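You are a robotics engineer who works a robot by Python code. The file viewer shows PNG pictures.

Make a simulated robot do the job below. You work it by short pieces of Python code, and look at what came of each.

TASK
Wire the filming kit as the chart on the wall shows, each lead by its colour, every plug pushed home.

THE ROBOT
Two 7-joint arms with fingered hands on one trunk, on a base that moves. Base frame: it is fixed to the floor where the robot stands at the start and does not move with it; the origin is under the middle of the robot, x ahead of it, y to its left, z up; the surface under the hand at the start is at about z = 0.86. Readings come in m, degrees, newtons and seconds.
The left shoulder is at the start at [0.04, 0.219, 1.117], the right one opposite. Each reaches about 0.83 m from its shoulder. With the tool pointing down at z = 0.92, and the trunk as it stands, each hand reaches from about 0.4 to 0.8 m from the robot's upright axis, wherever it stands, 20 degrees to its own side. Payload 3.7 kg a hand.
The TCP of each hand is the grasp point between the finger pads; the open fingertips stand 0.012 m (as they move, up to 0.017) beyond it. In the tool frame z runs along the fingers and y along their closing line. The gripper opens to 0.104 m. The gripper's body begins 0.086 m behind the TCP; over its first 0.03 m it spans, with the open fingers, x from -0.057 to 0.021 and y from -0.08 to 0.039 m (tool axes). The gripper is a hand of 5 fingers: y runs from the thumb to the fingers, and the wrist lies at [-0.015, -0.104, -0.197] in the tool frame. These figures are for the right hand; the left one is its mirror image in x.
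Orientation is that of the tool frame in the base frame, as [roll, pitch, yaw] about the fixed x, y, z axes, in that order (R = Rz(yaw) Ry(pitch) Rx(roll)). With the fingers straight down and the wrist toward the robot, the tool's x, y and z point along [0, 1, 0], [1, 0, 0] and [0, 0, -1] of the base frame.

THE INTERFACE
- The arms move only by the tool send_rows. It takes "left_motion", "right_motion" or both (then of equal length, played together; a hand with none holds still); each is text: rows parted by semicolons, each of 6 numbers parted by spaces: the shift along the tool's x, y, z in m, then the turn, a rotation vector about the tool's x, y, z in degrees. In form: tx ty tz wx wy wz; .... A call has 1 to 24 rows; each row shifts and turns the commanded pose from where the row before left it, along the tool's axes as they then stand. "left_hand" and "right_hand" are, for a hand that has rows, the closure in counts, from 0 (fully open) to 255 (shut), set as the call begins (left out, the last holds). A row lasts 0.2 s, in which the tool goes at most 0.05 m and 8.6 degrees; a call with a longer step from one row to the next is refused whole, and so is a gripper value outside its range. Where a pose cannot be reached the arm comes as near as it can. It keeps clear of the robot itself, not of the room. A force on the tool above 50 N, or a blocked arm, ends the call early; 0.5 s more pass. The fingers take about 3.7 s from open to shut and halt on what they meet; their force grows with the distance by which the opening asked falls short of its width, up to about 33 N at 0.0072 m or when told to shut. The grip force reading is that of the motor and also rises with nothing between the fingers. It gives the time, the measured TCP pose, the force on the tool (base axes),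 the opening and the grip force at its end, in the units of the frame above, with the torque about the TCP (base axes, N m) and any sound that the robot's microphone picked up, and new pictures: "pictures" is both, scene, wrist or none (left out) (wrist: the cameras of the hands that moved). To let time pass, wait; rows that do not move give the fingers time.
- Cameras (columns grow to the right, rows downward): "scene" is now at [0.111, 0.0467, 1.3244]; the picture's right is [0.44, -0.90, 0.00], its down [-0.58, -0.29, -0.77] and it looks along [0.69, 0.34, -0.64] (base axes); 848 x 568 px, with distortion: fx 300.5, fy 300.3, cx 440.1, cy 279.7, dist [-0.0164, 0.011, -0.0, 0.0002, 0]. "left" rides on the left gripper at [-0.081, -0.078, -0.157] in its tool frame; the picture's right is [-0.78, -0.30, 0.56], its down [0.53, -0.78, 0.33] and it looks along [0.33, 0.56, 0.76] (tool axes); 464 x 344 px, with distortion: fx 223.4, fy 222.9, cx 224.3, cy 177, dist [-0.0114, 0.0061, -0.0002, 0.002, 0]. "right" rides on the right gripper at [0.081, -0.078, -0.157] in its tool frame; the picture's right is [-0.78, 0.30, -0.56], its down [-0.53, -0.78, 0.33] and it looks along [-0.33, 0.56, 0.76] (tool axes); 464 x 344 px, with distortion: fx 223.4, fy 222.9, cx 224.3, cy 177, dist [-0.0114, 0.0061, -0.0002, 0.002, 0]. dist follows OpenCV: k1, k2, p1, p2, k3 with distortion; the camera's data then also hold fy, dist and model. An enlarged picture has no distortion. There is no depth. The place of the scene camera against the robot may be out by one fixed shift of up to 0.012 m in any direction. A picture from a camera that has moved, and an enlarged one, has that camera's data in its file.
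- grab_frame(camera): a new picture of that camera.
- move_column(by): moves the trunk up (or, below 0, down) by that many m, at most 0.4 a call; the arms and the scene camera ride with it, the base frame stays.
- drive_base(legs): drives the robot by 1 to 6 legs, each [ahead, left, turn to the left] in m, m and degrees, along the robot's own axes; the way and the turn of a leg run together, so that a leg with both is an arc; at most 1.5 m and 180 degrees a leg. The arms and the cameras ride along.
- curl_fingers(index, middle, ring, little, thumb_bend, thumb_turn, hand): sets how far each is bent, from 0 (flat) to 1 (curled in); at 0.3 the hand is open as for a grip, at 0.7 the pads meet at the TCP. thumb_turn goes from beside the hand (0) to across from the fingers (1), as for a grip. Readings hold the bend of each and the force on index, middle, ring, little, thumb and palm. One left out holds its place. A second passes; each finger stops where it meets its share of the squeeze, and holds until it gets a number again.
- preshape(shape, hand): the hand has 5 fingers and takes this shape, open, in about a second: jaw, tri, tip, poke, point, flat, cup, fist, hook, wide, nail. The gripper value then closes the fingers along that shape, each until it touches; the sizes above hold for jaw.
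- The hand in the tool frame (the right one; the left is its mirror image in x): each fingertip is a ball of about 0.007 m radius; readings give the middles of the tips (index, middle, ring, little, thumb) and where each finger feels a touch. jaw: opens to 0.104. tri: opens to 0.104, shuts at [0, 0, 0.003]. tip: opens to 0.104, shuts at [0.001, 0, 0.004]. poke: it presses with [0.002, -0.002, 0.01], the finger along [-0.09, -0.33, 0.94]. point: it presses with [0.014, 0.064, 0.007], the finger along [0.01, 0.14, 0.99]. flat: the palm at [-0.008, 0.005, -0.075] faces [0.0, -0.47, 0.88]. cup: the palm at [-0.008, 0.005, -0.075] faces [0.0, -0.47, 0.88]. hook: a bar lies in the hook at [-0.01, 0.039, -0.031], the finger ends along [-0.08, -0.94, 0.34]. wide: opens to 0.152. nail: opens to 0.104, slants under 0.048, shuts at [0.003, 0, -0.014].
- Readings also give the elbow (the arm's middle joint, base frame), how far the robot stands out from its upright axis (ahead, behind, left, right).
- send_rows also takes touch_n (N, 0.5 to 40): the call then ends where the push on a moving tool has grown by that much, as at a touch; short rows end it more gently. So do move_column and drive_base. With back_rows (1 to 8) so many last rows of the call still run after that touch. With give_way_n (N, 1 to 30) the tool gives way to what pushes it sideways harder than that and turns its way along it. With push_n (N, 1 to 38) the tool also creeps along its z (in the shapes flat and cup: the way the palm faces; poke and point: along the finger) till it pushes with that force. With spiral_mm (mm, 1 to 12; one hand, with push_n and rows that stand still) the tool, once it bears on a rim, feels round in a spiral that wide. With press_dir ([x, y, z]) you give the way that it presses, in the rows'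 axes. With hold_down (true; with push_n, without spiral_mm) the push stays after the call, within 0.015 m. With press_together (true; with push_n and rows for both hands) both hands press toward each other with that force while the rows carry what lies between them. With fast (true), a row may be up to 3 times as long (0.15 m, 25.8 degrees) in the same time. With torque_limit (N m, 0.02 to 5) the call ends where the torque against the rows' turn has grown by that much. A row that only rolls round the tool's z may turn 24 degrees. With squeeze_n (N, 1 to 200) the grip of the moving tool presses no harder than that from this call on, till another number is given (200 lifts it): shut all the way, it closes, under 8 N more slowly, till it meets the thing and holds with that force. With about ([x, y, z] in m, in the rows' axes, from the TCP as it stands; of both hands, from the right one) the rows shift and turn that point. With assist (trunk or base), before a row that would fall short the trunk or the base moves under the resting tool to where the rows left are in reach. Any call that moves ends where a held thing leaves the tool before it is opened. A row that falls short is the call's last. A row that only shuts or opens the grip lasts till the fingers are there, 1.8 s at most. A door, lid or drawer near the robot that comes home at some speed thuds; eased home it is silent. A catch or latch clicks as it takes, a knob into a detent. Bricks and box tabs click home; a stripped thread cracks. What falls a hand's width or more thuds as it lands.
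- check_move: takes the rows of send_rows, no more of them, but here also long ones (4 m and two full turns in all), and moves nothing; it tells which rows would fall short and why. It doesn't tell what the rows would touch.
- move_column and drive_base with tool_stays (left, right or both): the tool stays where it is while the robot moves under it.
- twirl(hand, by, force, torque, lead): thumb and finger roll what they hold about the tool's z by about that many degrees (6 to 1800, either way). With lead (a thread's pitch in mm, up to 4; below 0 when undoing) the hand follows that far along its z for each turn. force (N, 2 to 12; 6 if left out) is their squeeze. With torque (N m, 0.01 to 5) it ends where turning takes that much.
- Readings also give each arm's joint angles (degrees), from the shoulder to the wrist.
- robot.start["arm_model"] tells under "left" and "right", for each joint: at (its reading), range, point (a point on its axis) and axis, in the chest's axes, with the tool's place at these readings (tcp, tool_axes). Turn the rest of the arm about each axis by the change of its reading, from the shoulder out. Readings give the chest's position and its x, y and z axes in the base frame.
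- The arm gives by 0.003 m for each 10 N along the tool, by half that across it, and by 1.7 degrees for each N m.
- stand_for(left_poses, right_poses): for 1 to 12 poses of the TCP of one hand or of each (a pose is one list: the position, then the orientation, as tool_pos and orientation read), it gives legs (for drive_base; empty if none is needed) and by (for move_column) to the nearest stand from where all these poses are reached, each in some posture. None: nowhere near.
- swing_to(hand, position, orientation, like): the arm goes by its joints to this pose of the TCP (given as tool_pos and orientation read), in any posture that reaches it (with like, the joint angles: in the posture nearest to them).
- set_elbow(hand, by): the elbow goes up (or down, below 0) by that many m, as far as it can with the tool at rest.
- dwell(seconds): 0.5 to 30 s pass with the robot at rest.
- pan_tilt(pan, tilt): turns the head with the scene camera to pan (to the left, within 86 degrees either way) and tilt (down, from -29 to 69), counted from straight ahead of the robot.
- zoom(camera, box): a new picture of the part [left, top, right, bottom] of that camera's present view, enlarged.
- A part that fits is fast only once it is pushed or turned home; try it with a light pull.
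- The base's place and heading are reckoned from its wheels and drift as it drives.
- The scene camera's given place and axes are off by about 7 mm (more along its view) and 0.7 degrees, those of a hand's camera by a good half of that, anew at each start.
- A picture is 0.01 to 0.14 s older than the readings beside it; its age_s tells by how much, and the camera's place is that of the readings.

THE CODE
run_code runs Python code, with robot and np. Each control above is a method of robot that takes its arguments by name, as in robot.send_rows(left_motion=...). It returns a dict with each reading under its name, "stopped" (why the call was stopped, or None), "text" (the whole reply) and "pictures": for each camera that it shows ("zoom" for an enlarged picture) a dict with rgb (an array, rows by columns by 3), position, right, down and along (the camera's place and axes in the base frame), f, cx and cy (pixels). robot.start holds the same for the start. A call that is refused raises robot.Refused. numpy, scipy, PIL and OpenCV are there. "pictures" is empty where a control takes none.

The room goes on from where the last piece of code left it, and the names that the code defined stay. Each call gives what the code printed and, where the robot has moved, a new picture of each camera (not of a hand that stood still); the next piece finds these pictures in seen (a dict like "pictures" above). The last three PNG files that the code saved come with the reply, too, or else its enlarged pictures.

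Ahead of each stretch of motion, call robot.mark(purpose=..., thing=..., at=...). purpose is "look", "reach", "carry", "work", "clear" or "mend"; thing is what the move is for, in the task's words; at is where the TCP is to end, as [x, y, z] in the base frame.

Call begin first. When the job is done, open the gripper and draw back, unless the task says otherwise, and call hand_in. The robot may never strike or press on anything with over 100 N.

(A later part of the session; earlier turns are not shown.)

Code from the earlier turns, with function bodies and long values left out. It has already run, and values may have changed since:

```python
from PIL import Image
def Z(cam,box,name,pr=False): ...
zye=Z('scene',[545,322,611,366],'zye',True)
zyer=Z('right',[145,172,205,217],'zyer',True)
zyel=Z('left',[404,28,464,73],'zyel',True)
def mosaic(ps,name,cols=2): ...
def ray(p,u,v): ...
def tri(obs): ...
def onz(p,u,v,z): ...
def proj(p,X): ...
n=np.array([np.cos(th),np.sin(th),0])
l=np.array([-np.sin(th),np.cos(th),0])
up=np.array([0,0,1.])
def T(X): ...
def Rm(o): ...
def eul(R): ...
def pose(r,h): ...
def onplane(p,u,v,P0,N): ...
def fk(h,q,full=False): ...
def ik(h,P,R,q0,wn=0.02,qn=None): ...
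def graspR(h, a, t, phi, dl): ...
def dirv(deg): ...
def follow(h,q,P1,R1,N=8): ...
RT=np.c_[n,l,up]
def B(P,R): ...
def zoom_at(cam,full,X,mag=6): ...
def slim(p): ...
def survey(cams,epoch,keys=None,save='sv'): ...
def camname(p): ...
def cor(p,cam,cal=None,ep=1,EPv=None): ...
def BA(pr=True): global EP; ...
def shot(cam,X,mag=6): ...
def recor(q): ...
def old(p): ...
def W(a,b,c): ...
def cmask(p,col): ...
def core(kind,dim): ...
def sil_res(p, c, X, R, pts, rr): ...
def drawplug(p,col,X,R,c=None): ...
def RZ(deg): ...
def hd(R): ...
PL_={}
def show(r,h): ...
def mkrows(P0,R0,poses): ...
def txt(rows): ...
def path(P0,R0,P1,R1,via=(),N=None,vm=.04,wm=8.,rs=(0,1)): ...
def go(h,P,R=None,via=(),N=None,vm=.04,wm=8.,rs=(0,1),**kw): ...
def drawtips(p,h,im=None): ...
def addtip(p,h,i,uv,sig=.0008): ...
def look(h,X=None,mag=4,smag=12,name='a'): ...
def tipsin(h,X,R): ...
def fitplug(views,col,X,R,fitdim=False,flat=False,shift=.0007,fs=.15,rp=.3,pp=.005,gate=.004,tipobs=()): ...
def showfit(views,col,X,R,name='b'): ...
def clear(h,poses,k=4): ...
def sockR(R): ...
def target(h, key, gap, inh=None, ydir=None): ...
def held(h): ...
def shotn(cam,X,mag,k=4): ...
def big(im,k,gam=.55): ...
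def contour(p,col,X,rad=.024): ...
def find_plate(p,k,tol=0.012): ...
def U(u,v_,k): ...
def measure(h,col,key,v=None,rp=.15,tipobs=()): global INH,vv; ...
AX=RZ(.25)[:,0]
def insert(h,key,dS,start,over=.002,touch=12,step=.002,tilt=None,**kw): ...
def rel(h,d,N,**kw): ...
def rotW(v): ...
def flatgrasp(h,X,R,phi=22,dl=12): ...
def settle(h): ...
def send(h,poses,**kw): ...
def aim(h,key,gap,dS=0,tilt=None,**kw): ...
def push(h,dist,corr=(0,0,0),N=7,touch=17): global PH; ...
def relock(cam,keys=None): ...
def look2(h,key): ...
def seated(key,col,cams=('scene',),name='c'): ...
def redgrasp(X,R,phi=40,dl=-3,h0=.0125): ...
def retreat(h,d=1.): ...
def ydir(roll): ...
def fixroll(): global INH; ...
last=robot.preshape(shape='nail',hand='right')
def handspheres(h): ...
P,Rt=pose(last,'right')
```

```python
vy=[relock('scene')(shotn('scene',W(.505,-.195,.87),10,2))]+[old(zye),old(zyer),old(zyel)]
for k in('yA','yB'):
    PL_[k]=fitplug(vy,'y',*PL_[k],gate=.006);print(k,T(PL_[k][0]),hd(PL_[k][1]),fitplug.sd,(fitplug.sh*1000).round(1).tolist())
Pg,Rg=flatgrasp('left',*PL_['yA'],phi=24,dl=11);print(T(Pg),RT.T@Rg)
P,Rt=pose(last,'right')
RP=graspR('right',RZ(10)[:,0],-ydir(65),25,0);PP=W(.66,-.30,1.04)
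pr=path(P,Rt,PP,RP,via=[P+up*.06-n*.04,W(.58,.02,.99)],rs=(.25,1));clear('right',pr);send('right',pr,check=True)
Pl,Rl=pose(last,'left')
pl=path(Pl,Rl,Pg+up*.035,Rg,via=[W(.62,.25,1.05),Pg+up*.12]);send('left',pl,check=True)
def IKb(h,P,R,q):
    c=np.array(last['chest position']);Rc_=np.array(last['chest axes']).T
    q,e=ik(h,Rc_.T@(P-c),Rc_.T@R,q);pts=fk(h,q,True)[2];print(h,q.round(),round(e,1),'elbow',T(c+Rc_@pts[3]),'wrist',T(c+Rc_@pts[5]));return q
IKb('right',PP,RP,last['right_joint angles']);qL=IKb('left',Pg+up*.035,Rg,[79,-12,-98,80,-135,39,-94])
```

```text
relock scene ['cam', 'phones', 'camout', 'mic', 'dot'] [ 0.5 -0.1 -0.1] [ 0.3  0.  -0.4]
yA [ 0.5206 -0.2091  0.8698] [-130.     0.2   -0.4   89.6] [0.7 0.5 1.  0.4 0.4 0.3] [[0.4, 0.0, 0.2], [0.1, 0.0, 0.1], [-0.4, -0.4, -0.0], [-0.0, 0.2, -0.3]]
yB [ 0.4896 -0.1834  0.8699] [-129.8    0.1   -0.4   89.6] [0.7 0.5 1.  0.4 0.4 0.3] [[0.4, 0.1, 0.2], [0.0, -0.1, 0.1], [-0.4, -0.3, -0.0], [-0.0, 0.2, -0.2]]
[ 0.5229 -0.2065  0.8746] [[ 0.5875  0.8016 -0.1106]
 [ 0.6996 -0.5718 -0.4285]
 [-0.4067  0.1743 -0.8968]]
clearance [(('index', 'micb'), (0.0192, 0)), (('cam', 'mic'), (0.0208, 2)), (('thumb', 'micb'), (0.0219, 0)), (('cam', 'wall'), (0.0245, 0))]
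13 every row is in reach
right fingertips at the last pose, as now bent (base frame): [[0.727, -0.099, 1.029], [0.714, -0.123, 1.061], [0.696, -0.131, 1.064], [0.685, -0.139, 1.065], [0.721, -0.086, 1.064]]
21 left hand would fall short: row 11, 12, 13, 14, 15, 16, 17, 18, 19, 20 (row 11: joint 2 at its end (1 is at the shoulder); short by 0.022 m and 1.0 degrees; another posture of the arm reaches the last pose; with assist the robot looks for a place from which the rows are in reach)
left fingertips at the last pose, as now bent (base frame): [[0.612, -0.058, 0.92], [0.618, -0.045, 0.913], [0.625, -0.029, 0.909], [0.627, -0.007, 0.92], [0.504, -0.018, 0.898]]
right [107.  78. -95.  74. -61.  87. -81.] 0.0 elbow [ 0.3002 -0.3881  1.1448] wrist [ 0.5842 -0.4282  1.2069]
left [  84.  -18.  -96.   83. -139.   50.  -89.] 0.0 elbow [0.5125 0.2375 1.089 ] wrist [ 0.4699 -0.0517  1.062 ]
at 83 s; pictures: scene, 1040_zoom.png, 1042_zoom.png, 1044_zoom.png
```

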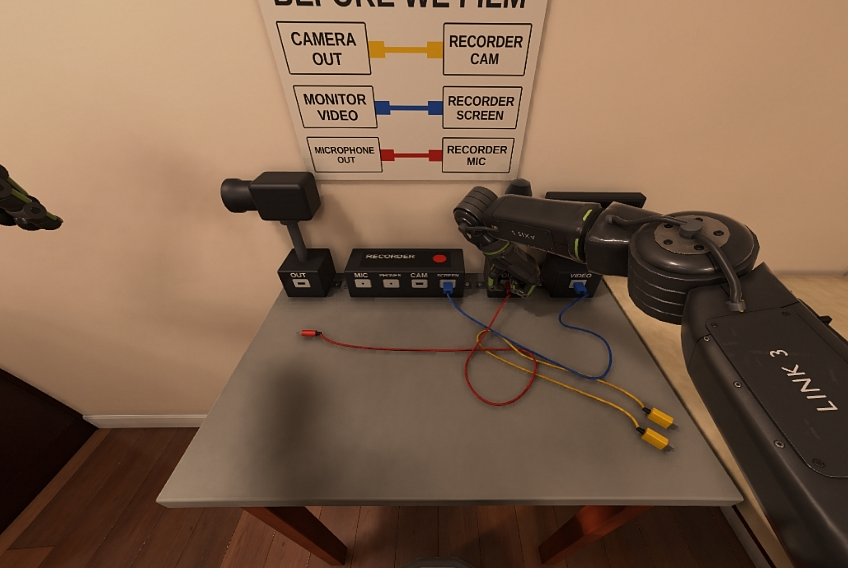

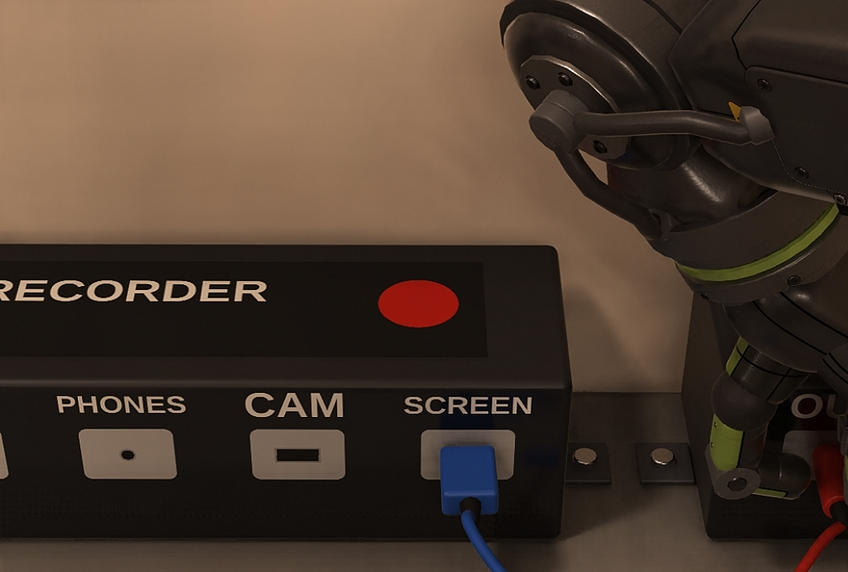

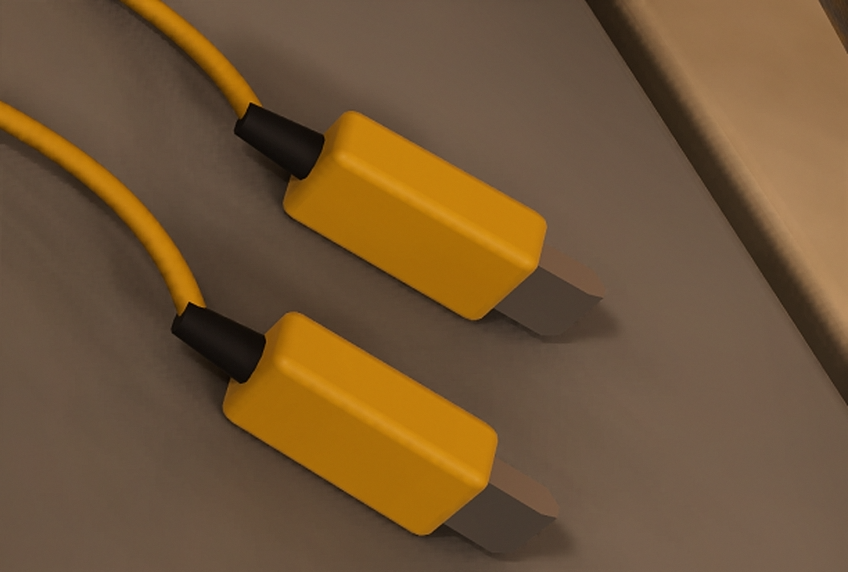

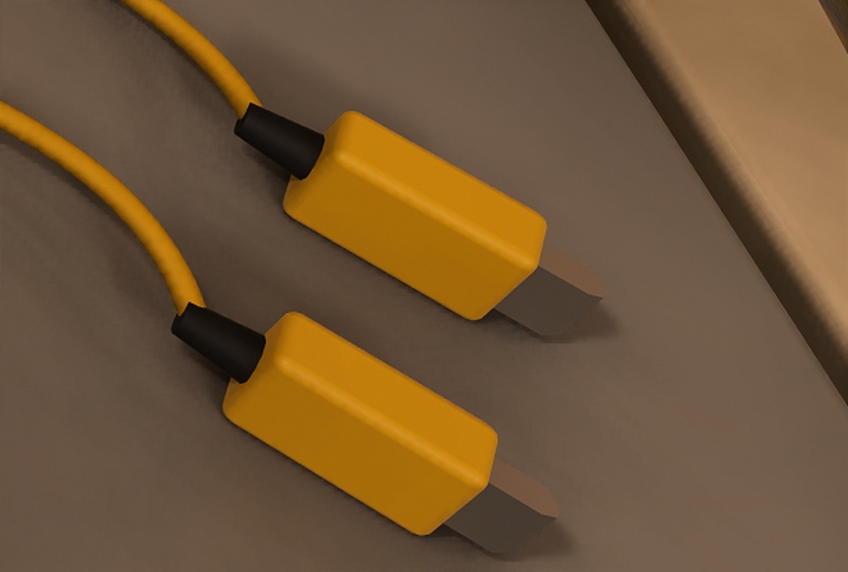

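```python
robot.mark(purpose='clear',thing='red plug in microphone OUT',at=list(PP))
send('right',pr)
seated('micout','r',('scene','right'),'a');seated('video','b',('scene','right'),'b')
p=shotn('scene',W(.63,-.04,.865),4,2);Image.fromarray(big(p['rgb'],1.6,.8)).save('c.png')
```

```text
t 86.4 stopped None | T [ 0.6584 -0.3029  1.041 ] [-112.4, -10.3, 5.2] F [-0.2 -0.6 -0.5] M [-0.04, 0.0, -0.01]
   gap 0.0233 grip 0.0 bend [0.72, 0.93, 0.95, 0.96, 0.5, 1.0] ff [0.1, 0.0, 0.0, 0.0, 0.1, 0.0] q [105.8, 78.4, -93.2, 73.9, -61.7, 88.1, -81.8]
   tips [[0.0033, 0.0196, -0.0139], [-0.0075, -0.0027, -0.0478], [-0.025, -0.0075, -0.0548], [-0.0359, -0.0085, -0.0623], [0.0025, -0.019, -0.0158]]
    {"right joints allow a turn about the tool's z of": [40.0, -70.0]}
   err mm [-1.6 -2.9  1. ] deg [ 0.16 -0.18  0.  ]
   settled by [0.  1.3 0.7]
   rest err mm [-1.6 -1.6  1.7] deg [ 0.18 -0.16 -0.13]
   relock scene ['cam', 'phones', 'camout', 'mic', 'dot'] [ 0.5 -0.1  0.1] [ 0.4  0.  -0.4]
   relock right ['cam', 'phones', 'camout', 'mic', 'dot'] [-0.  -0.2 -0.3] [-0.2  0.2  0.8]
micout gap mm 0.16 [-0.14  0.02] [-0.5  1.  88.9 -0.1]
   relock scene ['cam', 'phones', 'camout', 'mic', 'dot'] [ 0.5 -0.1  0.1] [ 0.4  0.  -0.4]
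   relock right ['cam', 'phones', 'camout', 'mic', 'dot'] [-0.  -0.2 -0.3] [-0.2  0.2  0.8]
video gap mm 0.46 [-0.02 -0.01] [-1.4 -0.5 89.4  0.3]
at 86 s; pictures: scene, right, a.png, b.png, c.png
```

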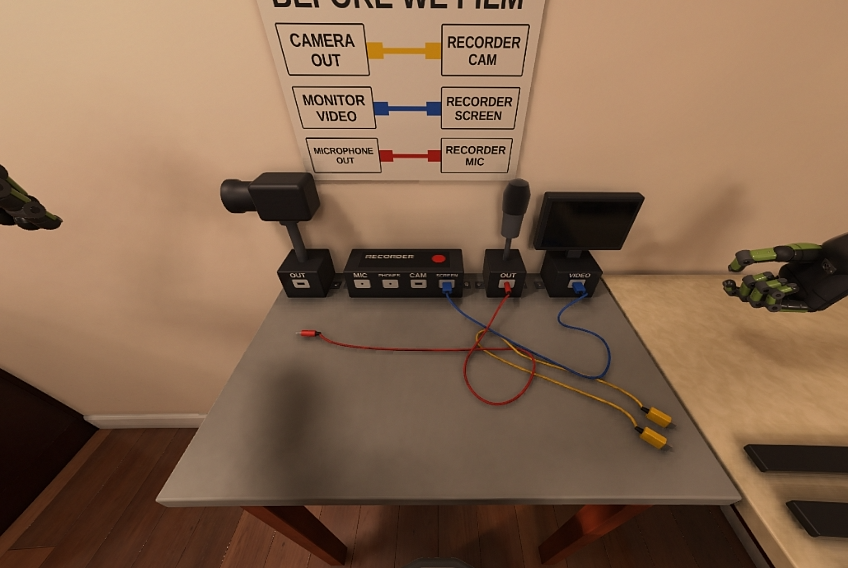

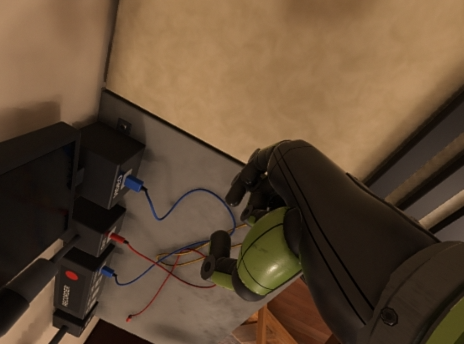

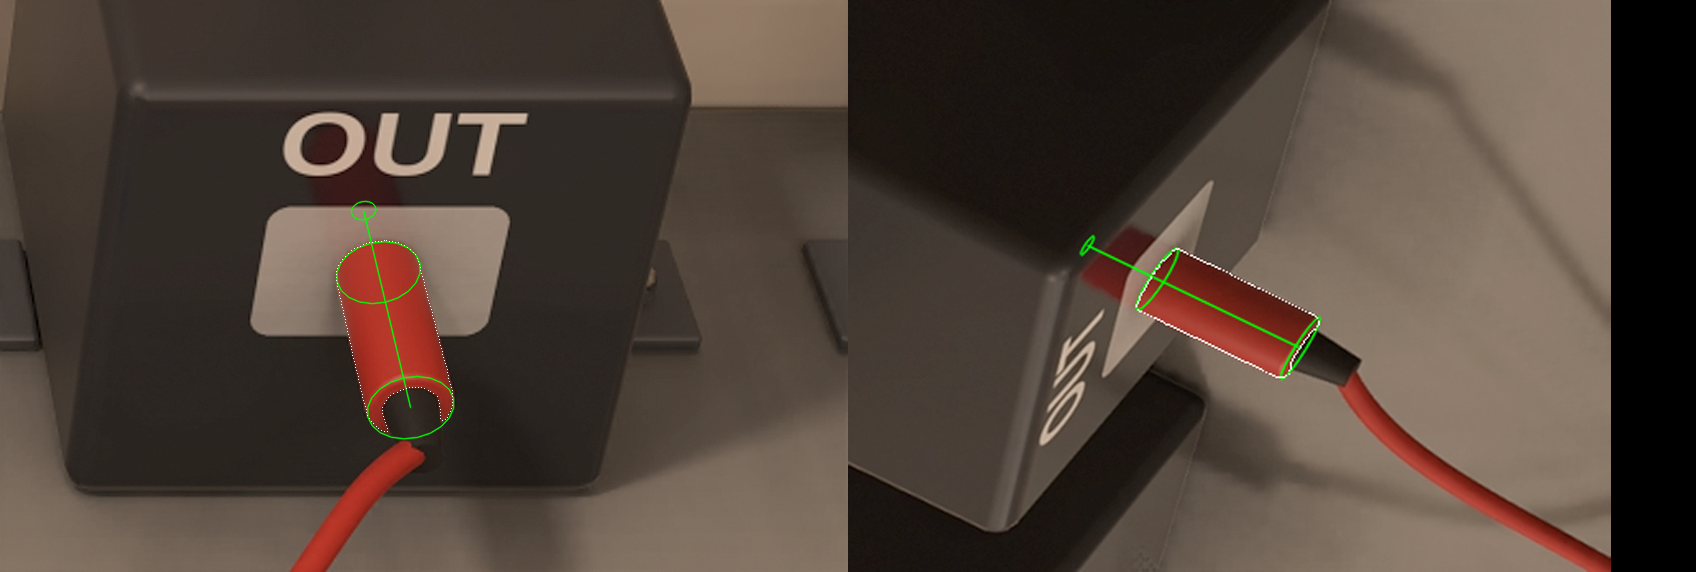

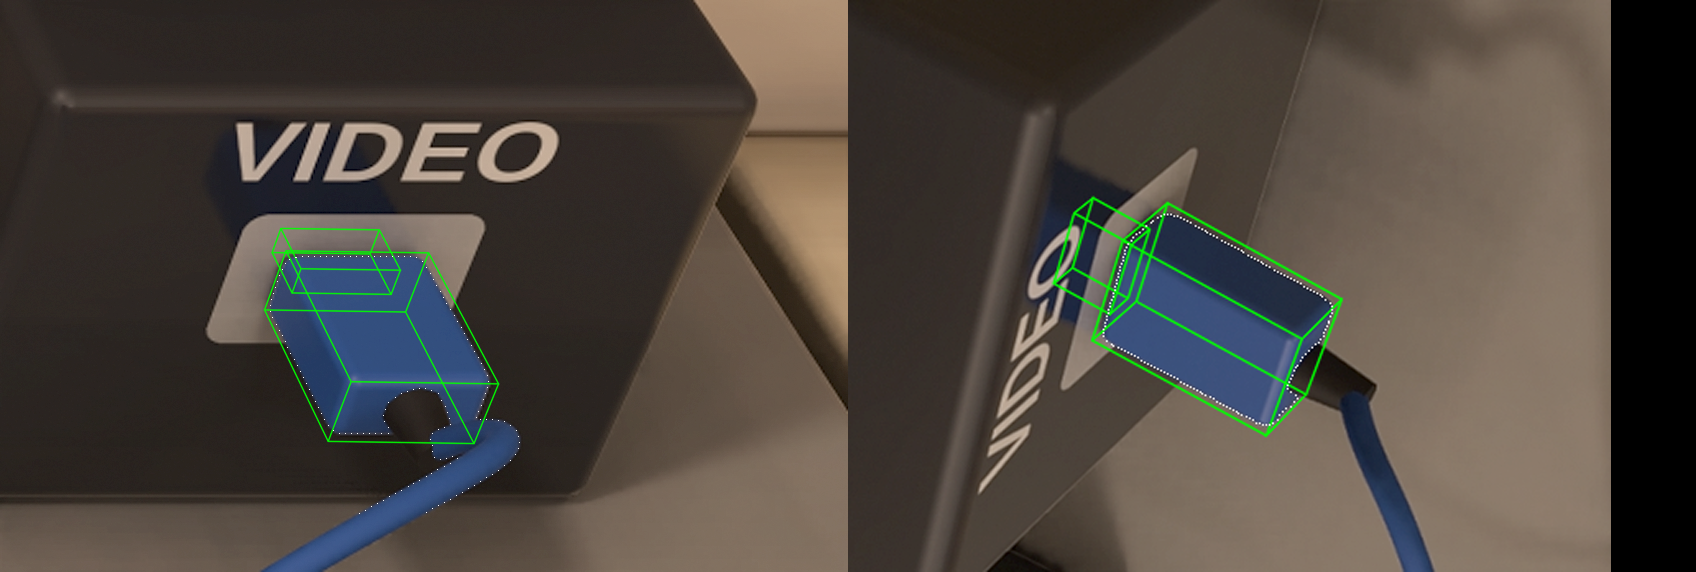

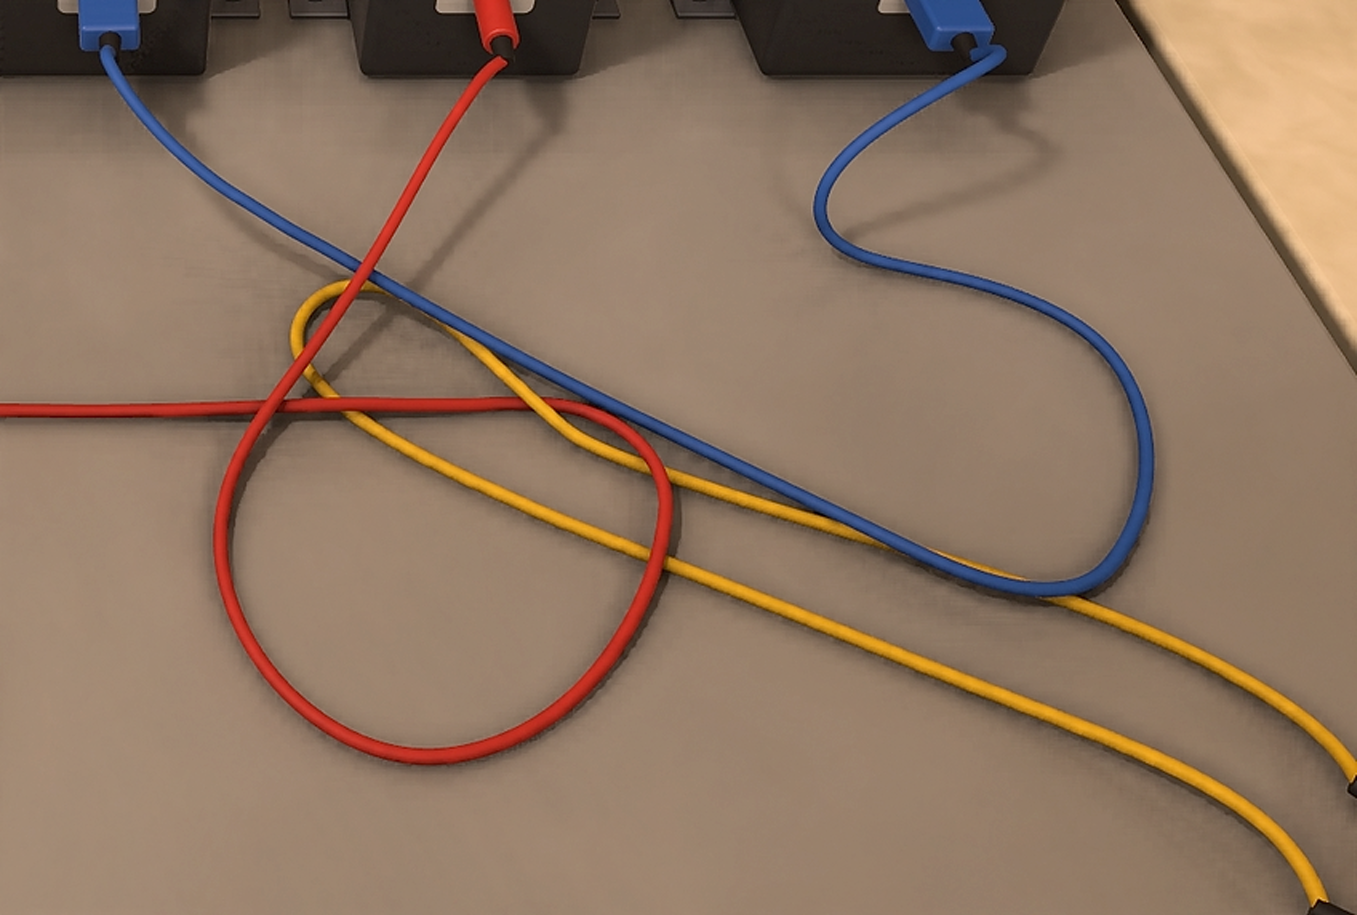

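```python
survey(['right'],1,keys=['cam','phones','mic','dot'],save=None)
Ps=W(.54,-.10,1.0)
q1=IKb('left',Ps,Rg,[86,-5,-96,100,40,-62,95]);q0=np.array(last['left_joint angles'])
c=np.array(last['chest position']);Rc_=np.array(last['chest axes']).T
for s in np.linspace(0,1,7):
    P_,R_,pts,_=fk('left',q0+(q1-q0)*s,True);print(T(c+Rc_@P_),T(c+Rc_@pts[3]))
robot.mark(purpose='reach',thing='yellow plug',at=list(Pg))
last=robot.preshape(shape='tri',hand='left')
last=robot.swing_to(hand='left',position=list(Ps),orientation=list(eul(Rg)),like=list(q1));show(last,'left');settle('left')
go('left',Pg+up*.03,Rg,via=[Pg+up*.09],check=True)
```

```text
91 right cam [1.8 7.7] 0.95
92 right phones [3.  7.1] 0.98
93 right mic [3.1 7.9] 0.98
94 right dot [ 0.6 11.2] 0.99
left [ 92.   2. -87. 105.  53. -57.  86.] 0.0 elbow [0.5359 0.3438 1.1383] wrist [0.4869 0.0548 1.1525]
[0.4885 0.5005 1.2029] [0.1741 0.6471 1.2427]
[0.5529 0.5043 1.1458] [0.2213 0.6721 1.1532]
[0.6238 0.4409 1.0935] [0.298  0.6608 1.0844]
[0.6741 0.3173 1.0638] [0.387  0.6148 1.0501]
[0.6771 0.1617 1.0531] [0.4677 0.5401 1.0539]
[0.6258 0.0115 1.0397] [0.5212 0.4461 1.0883]
[ 0.54 -0.1   1.  ] [0.5359 0.3438 1.1383]
t 92.1 stopped None | T [ 0.5395 -0.1     0.9979] [168.9, 24.2, 68.1] F [-0.1 -0.2  0.2] M [-0.01, 0.02, -0.01]
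   gap 0.102 grip 0.1 bend [0.31, 0.3, 0.95, 0.96, 0.3, 0.97] ff [0.0, 0.0, 0.0, 0.0, 0.0, 0.0] q [89.6, 1.4, -84.3, 105.5, 51.3, -59.2, 84.5]
   tips [[-0.0088, 0.0581, 0.0029], [0.0089, 0.059, 0.0037], [0.0254, -0.0078, -0.0544], [0.0365, -0.0097, -0.0623], [-0.0002, -0.0604, 0.0025]]
   settled by [ 1.2 -0.4  1.3]
5 every row is in reach
left fingertips at the last pose, as now bent (base frame): [[0.612, -0.058, 0.916], [0.619, -0.044, 0.908], [0.56, 0.015, 0.943], [0.563, 0.029, 0.944], [0.504, -0.016, 0.893]]
at 92 s; pictures: scene, left, 1111_zoom.png, 1112_zoom.png, 1113_zoom.png
```

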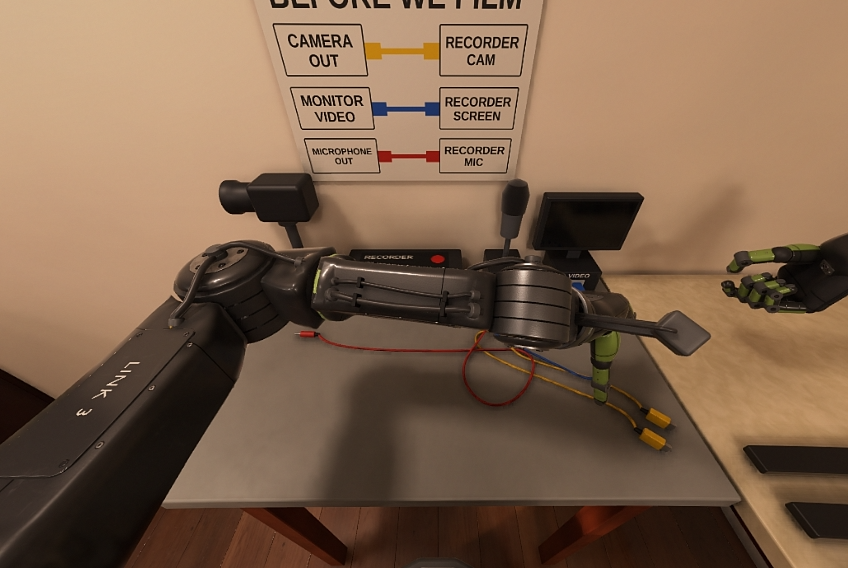

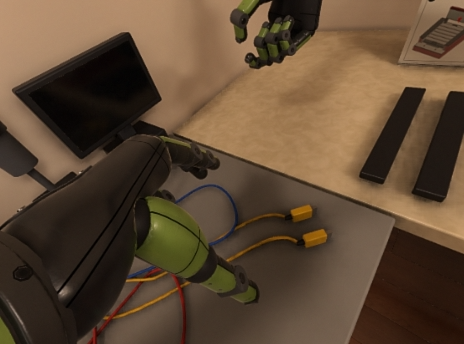

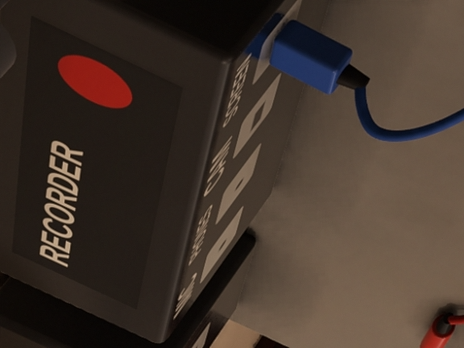

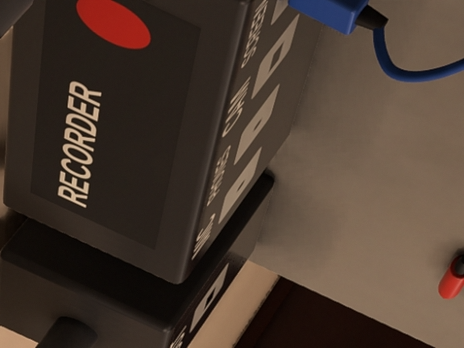

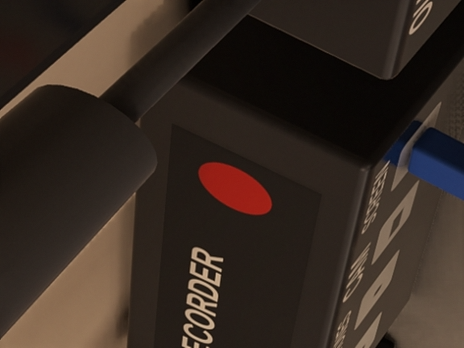

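```python
yl0=shotn('left',(PL_['yA'][0]+PL_['yB'][0])/2,5,2)
go('left',Pg+up*.028,Rg,via=[Pg+up*.09],N=14,hand=204,still=1)
v=look('left',PL_['yA'][0]+up*.01)
for vs in(v+[yl0],v+[yl0]+vy):
    X,R=fitplug(vs,'y',*PL_['yA']);print(T(X),hd(R),fitplug.sd,(np.array([T(s) for s in fitplug.sh])*1000).round(1).tolist())
```

```text
t 95.6 stopped None | T [ 0.5224 -0.2044  0.9018] [169.3, 23.9, 68.3] F [0.2 0.7 0.2] M [-0.02, 0.02, -0.02]
   gap 0.0192 grip 0.0 bend [0.62, 0.62, 0.95, 0.96, 0.63, 1.0] ff [0.1, 0.0, 0.1, 0.1, 0.1, 0.0] q [79.8, -17.6, -92.4, 84.4, 39.3, -54.0, 87.0]
   tips [[-0.0088, 0.0184, 0.0042], [0.009, 0.0172, 0.0045], [0.0245, -0.0067, -0.0566], [0.0357, -0.0077, -0.062], [0.0, -0.0178, 0.0031]]
    {"left joints allow a turn about the tool's z of": [40.0, -20.0]}
   err mm [-0.5  2.1 -0.8] deg [0.25 0.15 0.  ]
   settled by [-0.2 -1.3  0.3]
   rest err mm [-0.7  0.7 -0.5] deg [ 0.34  0.16 -0.07]
[ 0.5202 -0.2091  0.8696] [-129.5   -0.4   -0.5   89.4] [0.6 0.5 1.  0.6 0.6 0.5] [[-0.6, -0.1, -0.1], [0.3, -0.3, 0.4], [0.2, 0.4, -0.3]]
[ 0.5204 -0.2091  0.8698] [-129.8   -0.    -0.4   89.6] [0.5 0.4 0.7 0.3 0.3 0.3] [[-0.8, -0.1, -0.3], [0.1, -0.3, 0.3], [-0.0, 0.4, -0.3], [0.5, -0.0, 0.3], [0.2, 0.0, 0.2], [-0.3, -0.2, 0.1], [0.3, 0.3, -0.2]]
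at 96 s; pictures: scene, left, a.png
```

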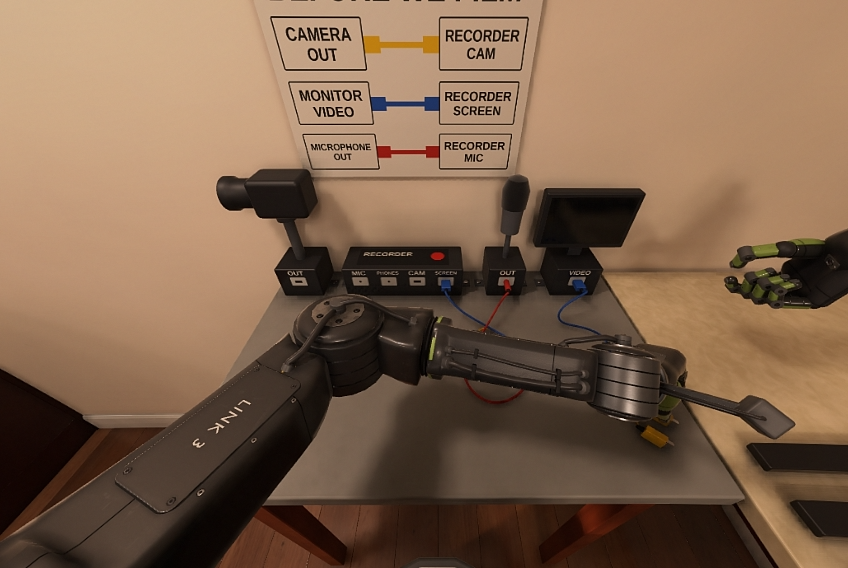

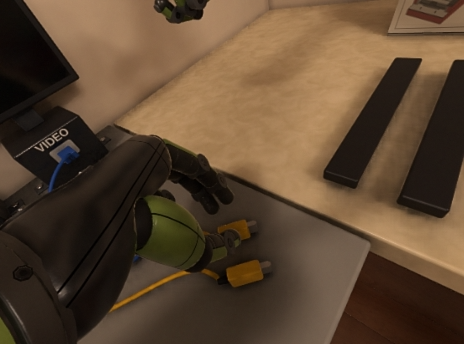

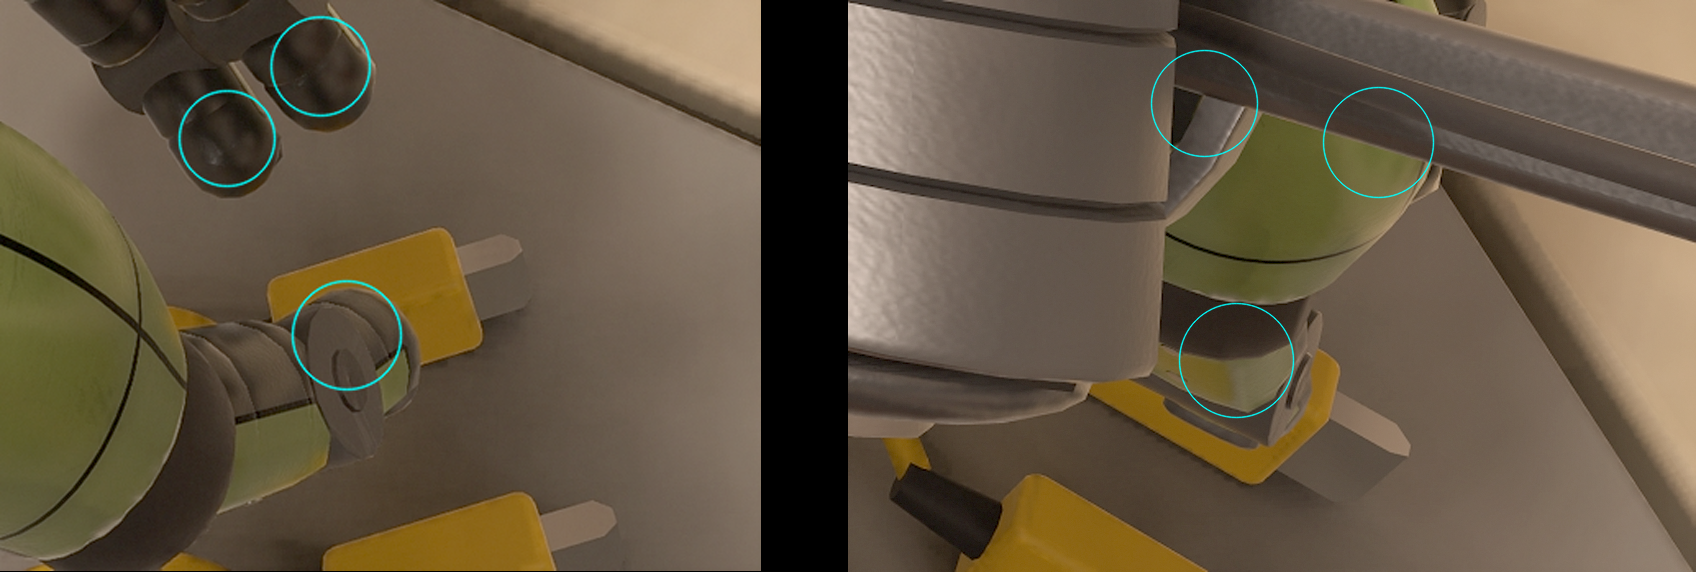

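```python
addtip(v[0],'left',0,U(323,80,1.64));addtip(v[0],'left',1,U(229,149,1.64))
X[2]=.8703;PL_['yA']=(X,R)
Pg,Rg=flatgrasp('left',X,R,phi=24,dl=11);Pg=Pg-R[:,0]*.0005+np.cross(up,R[:,0])*.0008
P,Rt=pose(last,'left')
send('left',[(Pg+up*s,Rg) for s in(.023,.015,.008,.003,0)],still=1)
v=look('left');tipsin('left',X,R)
X2,R2=fitplug(v[:1],'y',X,R,flat=True,shift=1e-5);tipsin('left',X2,R2);print(T(X2),fitplug.sd)
```

```text
t 96.8 stopped None | T [ 0.5241 -0.2073  0.8756] [168.6, 23.9, 68.6] F [-0.7 -0.9  1.1] M [0.03, 0.03, 0.0]
   gap 0.0193 grip 0.0 bend [0.62, 0.62, 0.95, 0.96, 0.63, 1.0] ff [0.0, 0.1, 0.0, 0.1, 1.5, 0.0] q [73.0, -17.7, -92.0, 82.8, 33.1, -54.1, 85.1]
   tips [[-0.0088, 0.0184, 0.0042], [0.009, 0.0172, 0.0045], [0.0245, -0.0067, -0.0566], [0.0357, -0.0077, -0.062], [0.0, -0.0178, 0.0031]]
    {'left_touch': [None, None, None, None, [0.0066, -0.0199, 0.0121]], "left joints allow a turn about the tool's z of": [50.0, -10.0]}
   err mm [ 0.5 -0.7  0.5] deg [-0.16 -0.35  0.41]
   settled by [-1.6  0.2  1.2]
   rest err mm [-1.1 -0.5  1.7] deg [ 0.15 -0.34  0.28]
tips in plug frame mm (index, middle, thumb) [[5.3, 19.2, 9.6], [-10.8, 18.0, 2.0], [-0.2, -16.5, 0.4]]
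tips in plug frame mm (index, middle, thumb) [[4.7, 21.4, 9.7], [-11.4, 20.3, 2.1], [-0.9, -14.3, 0.5]]
[ 0.5183 -0.2081  0.8702] [0.5 0.1 0.7 0.1 0.1 0.6]
at 97 s; pictures: scene, left, a.png
```

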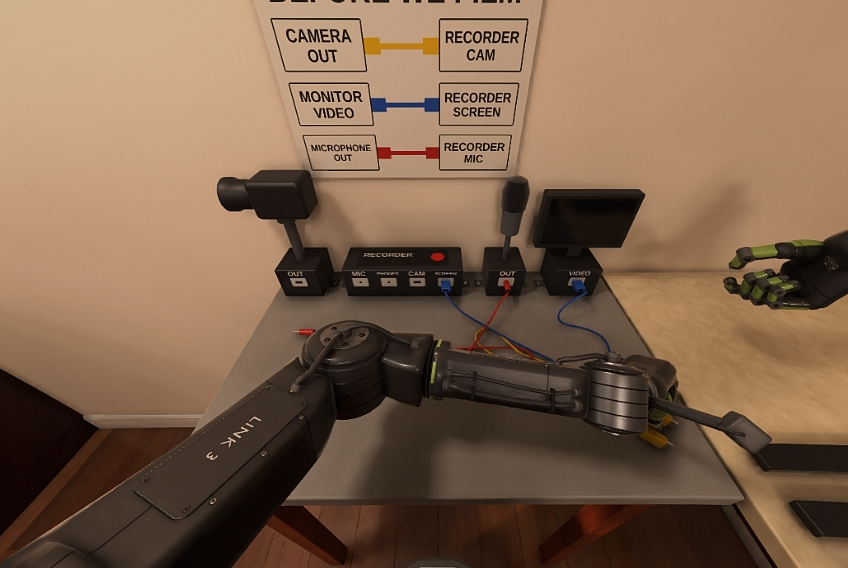

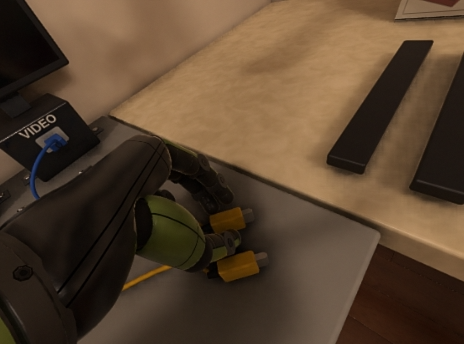

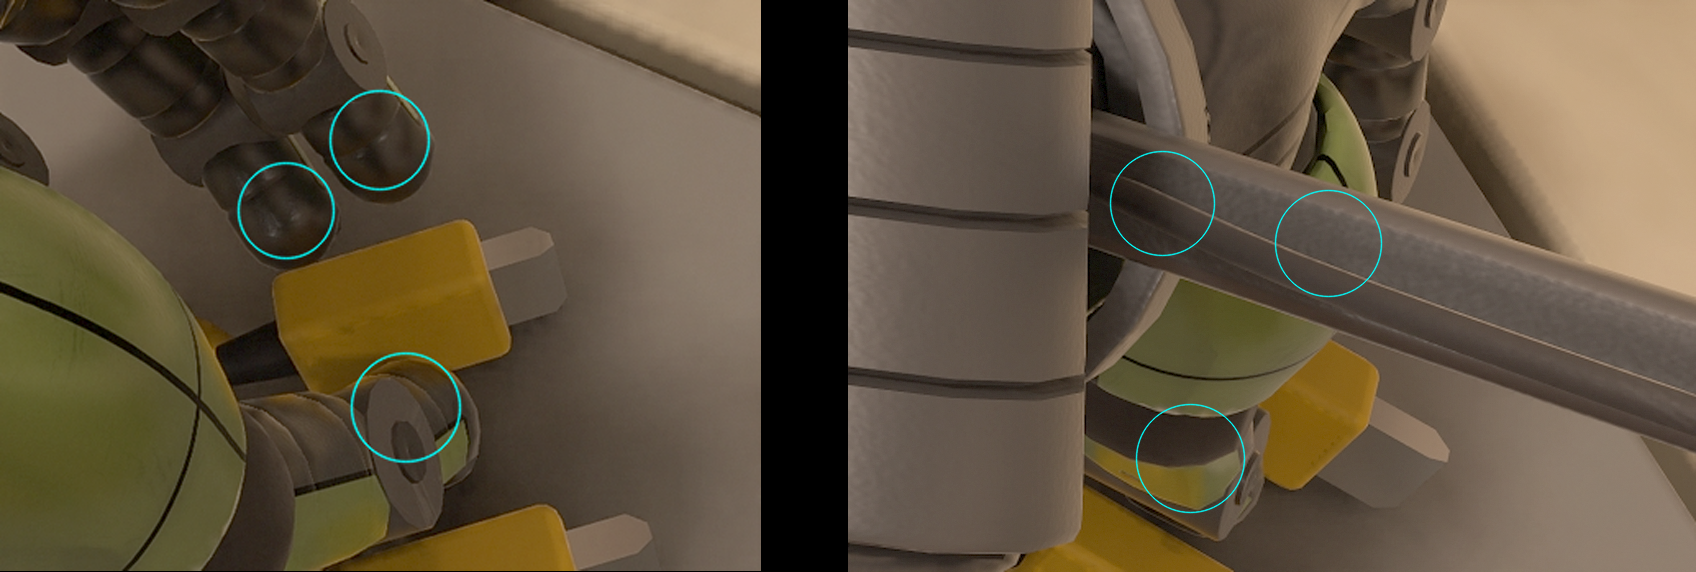

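```python
P,Rt=pose(last,'left');_,Rg=flatgrasp('left',X,R,phi=22.5,dl=10.5)
P1=P-np.cross(up,R[:,0])*.0015-up*.0007
send('left',[((P+P1)/2,Rg),(P1,Rg)],hand=255,still=4,squeeze_n=14)
v=look('left');tipsin('left',*PL_['yA'])
X,R=fitplug(v,'y',*PL_['yA'],pp=.002,rp=.1);print(T(X),hd(R),fitplug.sd);showfit(v,'y',X,R,'a');tipsin('left',X,R)
P,Rt=pose(last,'left');INH=(Rt.T@(X-P),Rt.T@R)
P1,R1=target('left','cam',.009+.010);P1=P1+up*.003;print(T(P1),RT.T@R1)
ps=path(P,Rt,P1,R1,via=[P+up*.09,W(.55,.05,.98),P1+up*.03-n*.07],rs=(.06,1),wm=8.)
clear('left',ps,5);clear('left',[target('left','cam',0)],5);send('left',ps,check=True)
```

```text
t 98.5 stopped None | T [ 0.5226 -0.205   0.8759] [169.4, 23.0, 68.3] F [-0.7  1.2 -0.5] M [0.01, 0.05, -0.01]
   gap 0.0069 grip 13.8 bend [0.67, 0.68, 1.0, 1.0, 0.68, 1.0] ff [6.5, 6.2, 0.0, 0.0, 12.8, 0.1] q [73.6, -18.1, -92.1, 82.4, 34.7, -54.4, 83.9]
   tips [[-0.0077, 0.0106, 0.0047], [0.0086, 0.0101, 0.0042], [0.0247, -0.0064, -0.0619], [0.0358, -0.0068, -0.0684], [-0.0001, -0.0102, 0.003]]
    {'left_mean force': [0.11, -0.09, 0.33], 'left_touch': [[-0.0093, 0.0074, 0.0033], [0.0091, 0.0048, 0.0037], None, None, [0.0, -0.0052, 0.0031]], 'right_mean force': [0.13, 0.16, 0.0], "left joints allow a turn about the tool's z of": [40.0, -10.0]}
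   err mm [ 1.3  1.1 -0.2] deg [-0.44  0.25 -0.01]
   settled by [-0.3 -2.3 -1. ]
   rest err mm [ 1.  -1.2 -1.2] deg [-0.43  0.39 -0.09]
tips in plug frame mm (index, middle, thumb) [[5.5, 11.6, 5.2], [-9.6, 11.0, -0.8], [-0.7, -9.2, 0.1]]
[ 0.5206 -0.2096  0.8704] [-124.2   -0.6    2.5   87.4] [0.7 0.6 0.8 0.8 0.8 0.8]
tips in plug frame mm (index, middle, thumb) [[6.3, 10.8, 4.6], [-8.8, 11.4, -1.6], [-1.8, -9.5, 0.5]]
[0.7647 0.1862 0.9084] [[-0.9094  0.0245  0.4152]
 [-0.4093  0.1246 -0.9038]
 [-0.0739 -0.9919 -0.1033]]
clearance [(('pip', 'table'), (0.0033, 19)), (('knuckles', 'table'), (0.0134, 19)), (('middle', 'table'), (0.0158, 19)), (('index', 'table'), (0.0206, 19)), (('index', 'rec'), (0.0242, 19))]
clearance [(('pip', 'table'), (0.0003, 0)), (('index', 'rec'), (0.0052, 0)), (('knuckles', 'table'), (0.0104, 0)), (('thumb', 'rec'), (0.011, 0)), (('middle', 'table'), (0.0128, 0))]
20 every row is in reach
left fingertips at the last pose, as now bent (base frame): [[0.676, 0.421, 0.899], [0.664, 0.409, 0.899], [0.608, 0.444, 0.921], [0.595, 0.441, 0.921], [0.67, 0.414, 0.919]]
at 98 s; pictures: scene, left, a.png
```

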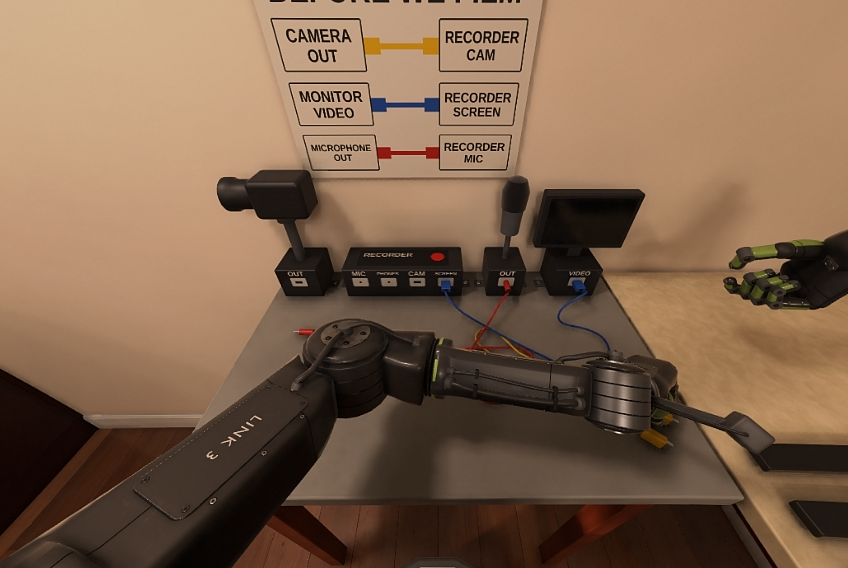

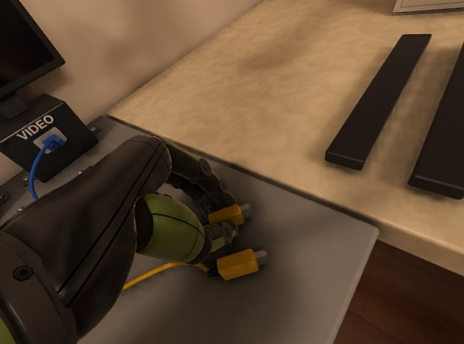

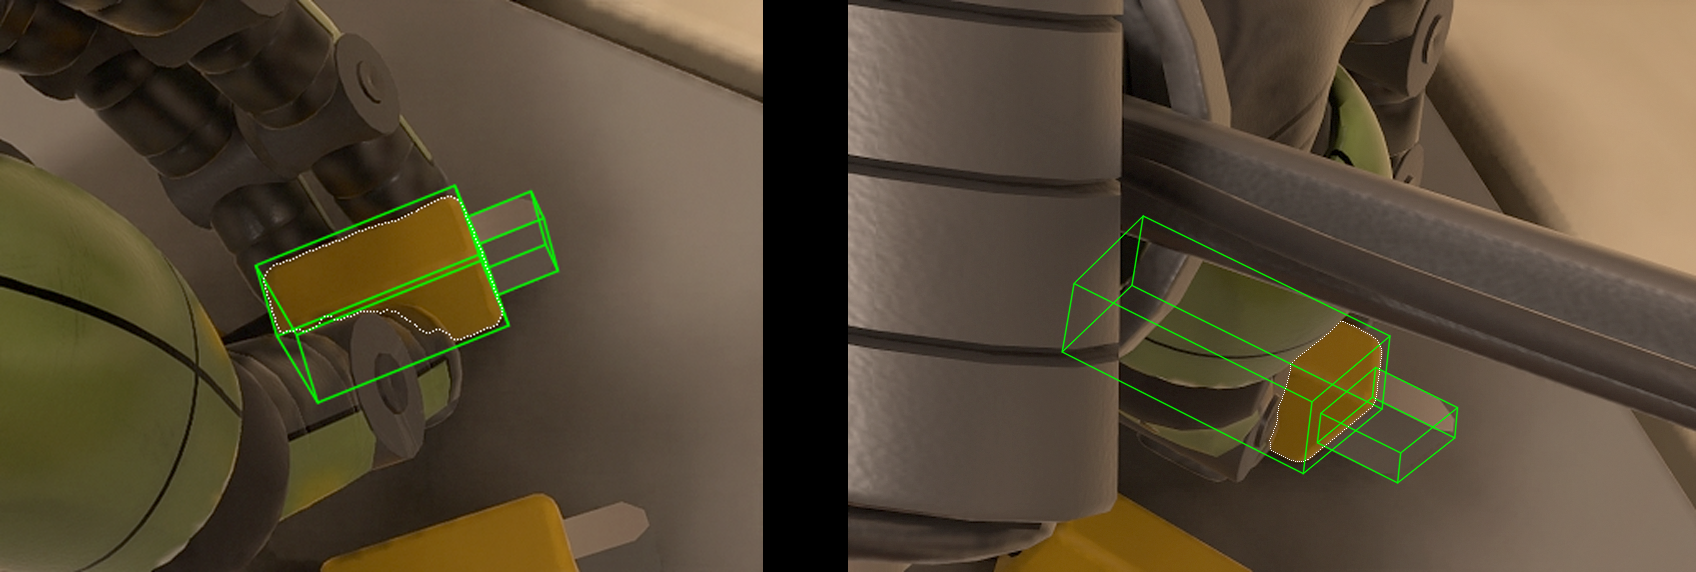

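```python
robot.mark(purpose='carry',thing='yellow plug to recorder CAM',at=list(P1))
r=send('left',ps,still=1)
if r['stopped'] is None:
    survey(['left'],1,keys=['phones','mic','dot'],save=None)
    dS=measure('left','y','cam');tipsin('left',*held('left'))
```

```text
t 103.0 stopped None | T [0.7637 0.1885 0.9102] [-96.0, 4.4, -137.7] F [ 0.8 -0.1 -0.3] M [-0.01, -0.03, -0.03]
   gap 0.0076 grip 13.7 bend [0.67, 0.68, 1.0, 1.0, 0.68, 1.0] ff [6.4, 6.7, 0.0, 0.0, 13.0, 0.0] q [50.7, 33.3, -46.1, 92.1, 74.1, -63.4, 151.6]
   tips [[-0.0081, 0.0111, 0.0032], [0.0086, 0.0101, 0.0042], [0.0252, -0.004, -0.0654], [0.037, -0.0068, -0.0697], [-0.0001, -0.0102, 0.003]]
    {'left_touch': [[-0.0088, 0.006, 0.0032], [0.0092, 0.0059, 0.0031], None, None, [0.0003, -0.0045, 0.0029]], "left joints allow a turn about the tool's z of": [360.0, -90.0]}
   err mm [-1.   2.3  1.8] deg [ 0.12 -0.13 -0.13]
   settled by [ 1.3 -0.9 -0.7]
   rest err mm [0.3 1.5 1.1] deg [-0.03 -0.24 -0.05]
95 left dot [-14.2  -5.3] 0.99
   relock left ['dot'] [-1.2 -0.1 -1.1] [ 0.2  0.2 -0.3]
   relock scene ['dot'] [-0.  -0.1 -0. ] [-0. -0. -0.]
   relock right ['phones', 'mic', 'dot'] [-0.2  0.2  0.4] [0.4 0.4 0.2]
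plug [0.7663 0.1831 0.9092] [  0.5   2.2 -87.8  -0. ] sd [0.4 0.5 0.5 0.3 0.2 0.2] sh [[0.3, -0.3, 0.1], [-0.3, 0.2, -0.2], [-0.0, 0.1, 0.1]] cost 14.6
plate mm [([0.2, 0.3], 0.83), ([0.1, 0.7], 0.81), ([0.4, -0.8], 0.87)]
socket seen - map mm [-0.1 -0.4 -0.3]  tip - socket mm [-11.3   1.8   4.6]
tips in plug frame mm (index, middle, thumb) [[7.4, 10.7, 6.3], [-7.5, 10.5, -1.4], [0.1, -10.1, 0.6]]
at 103 s; pictures: scene, left, b.png, a.png
```

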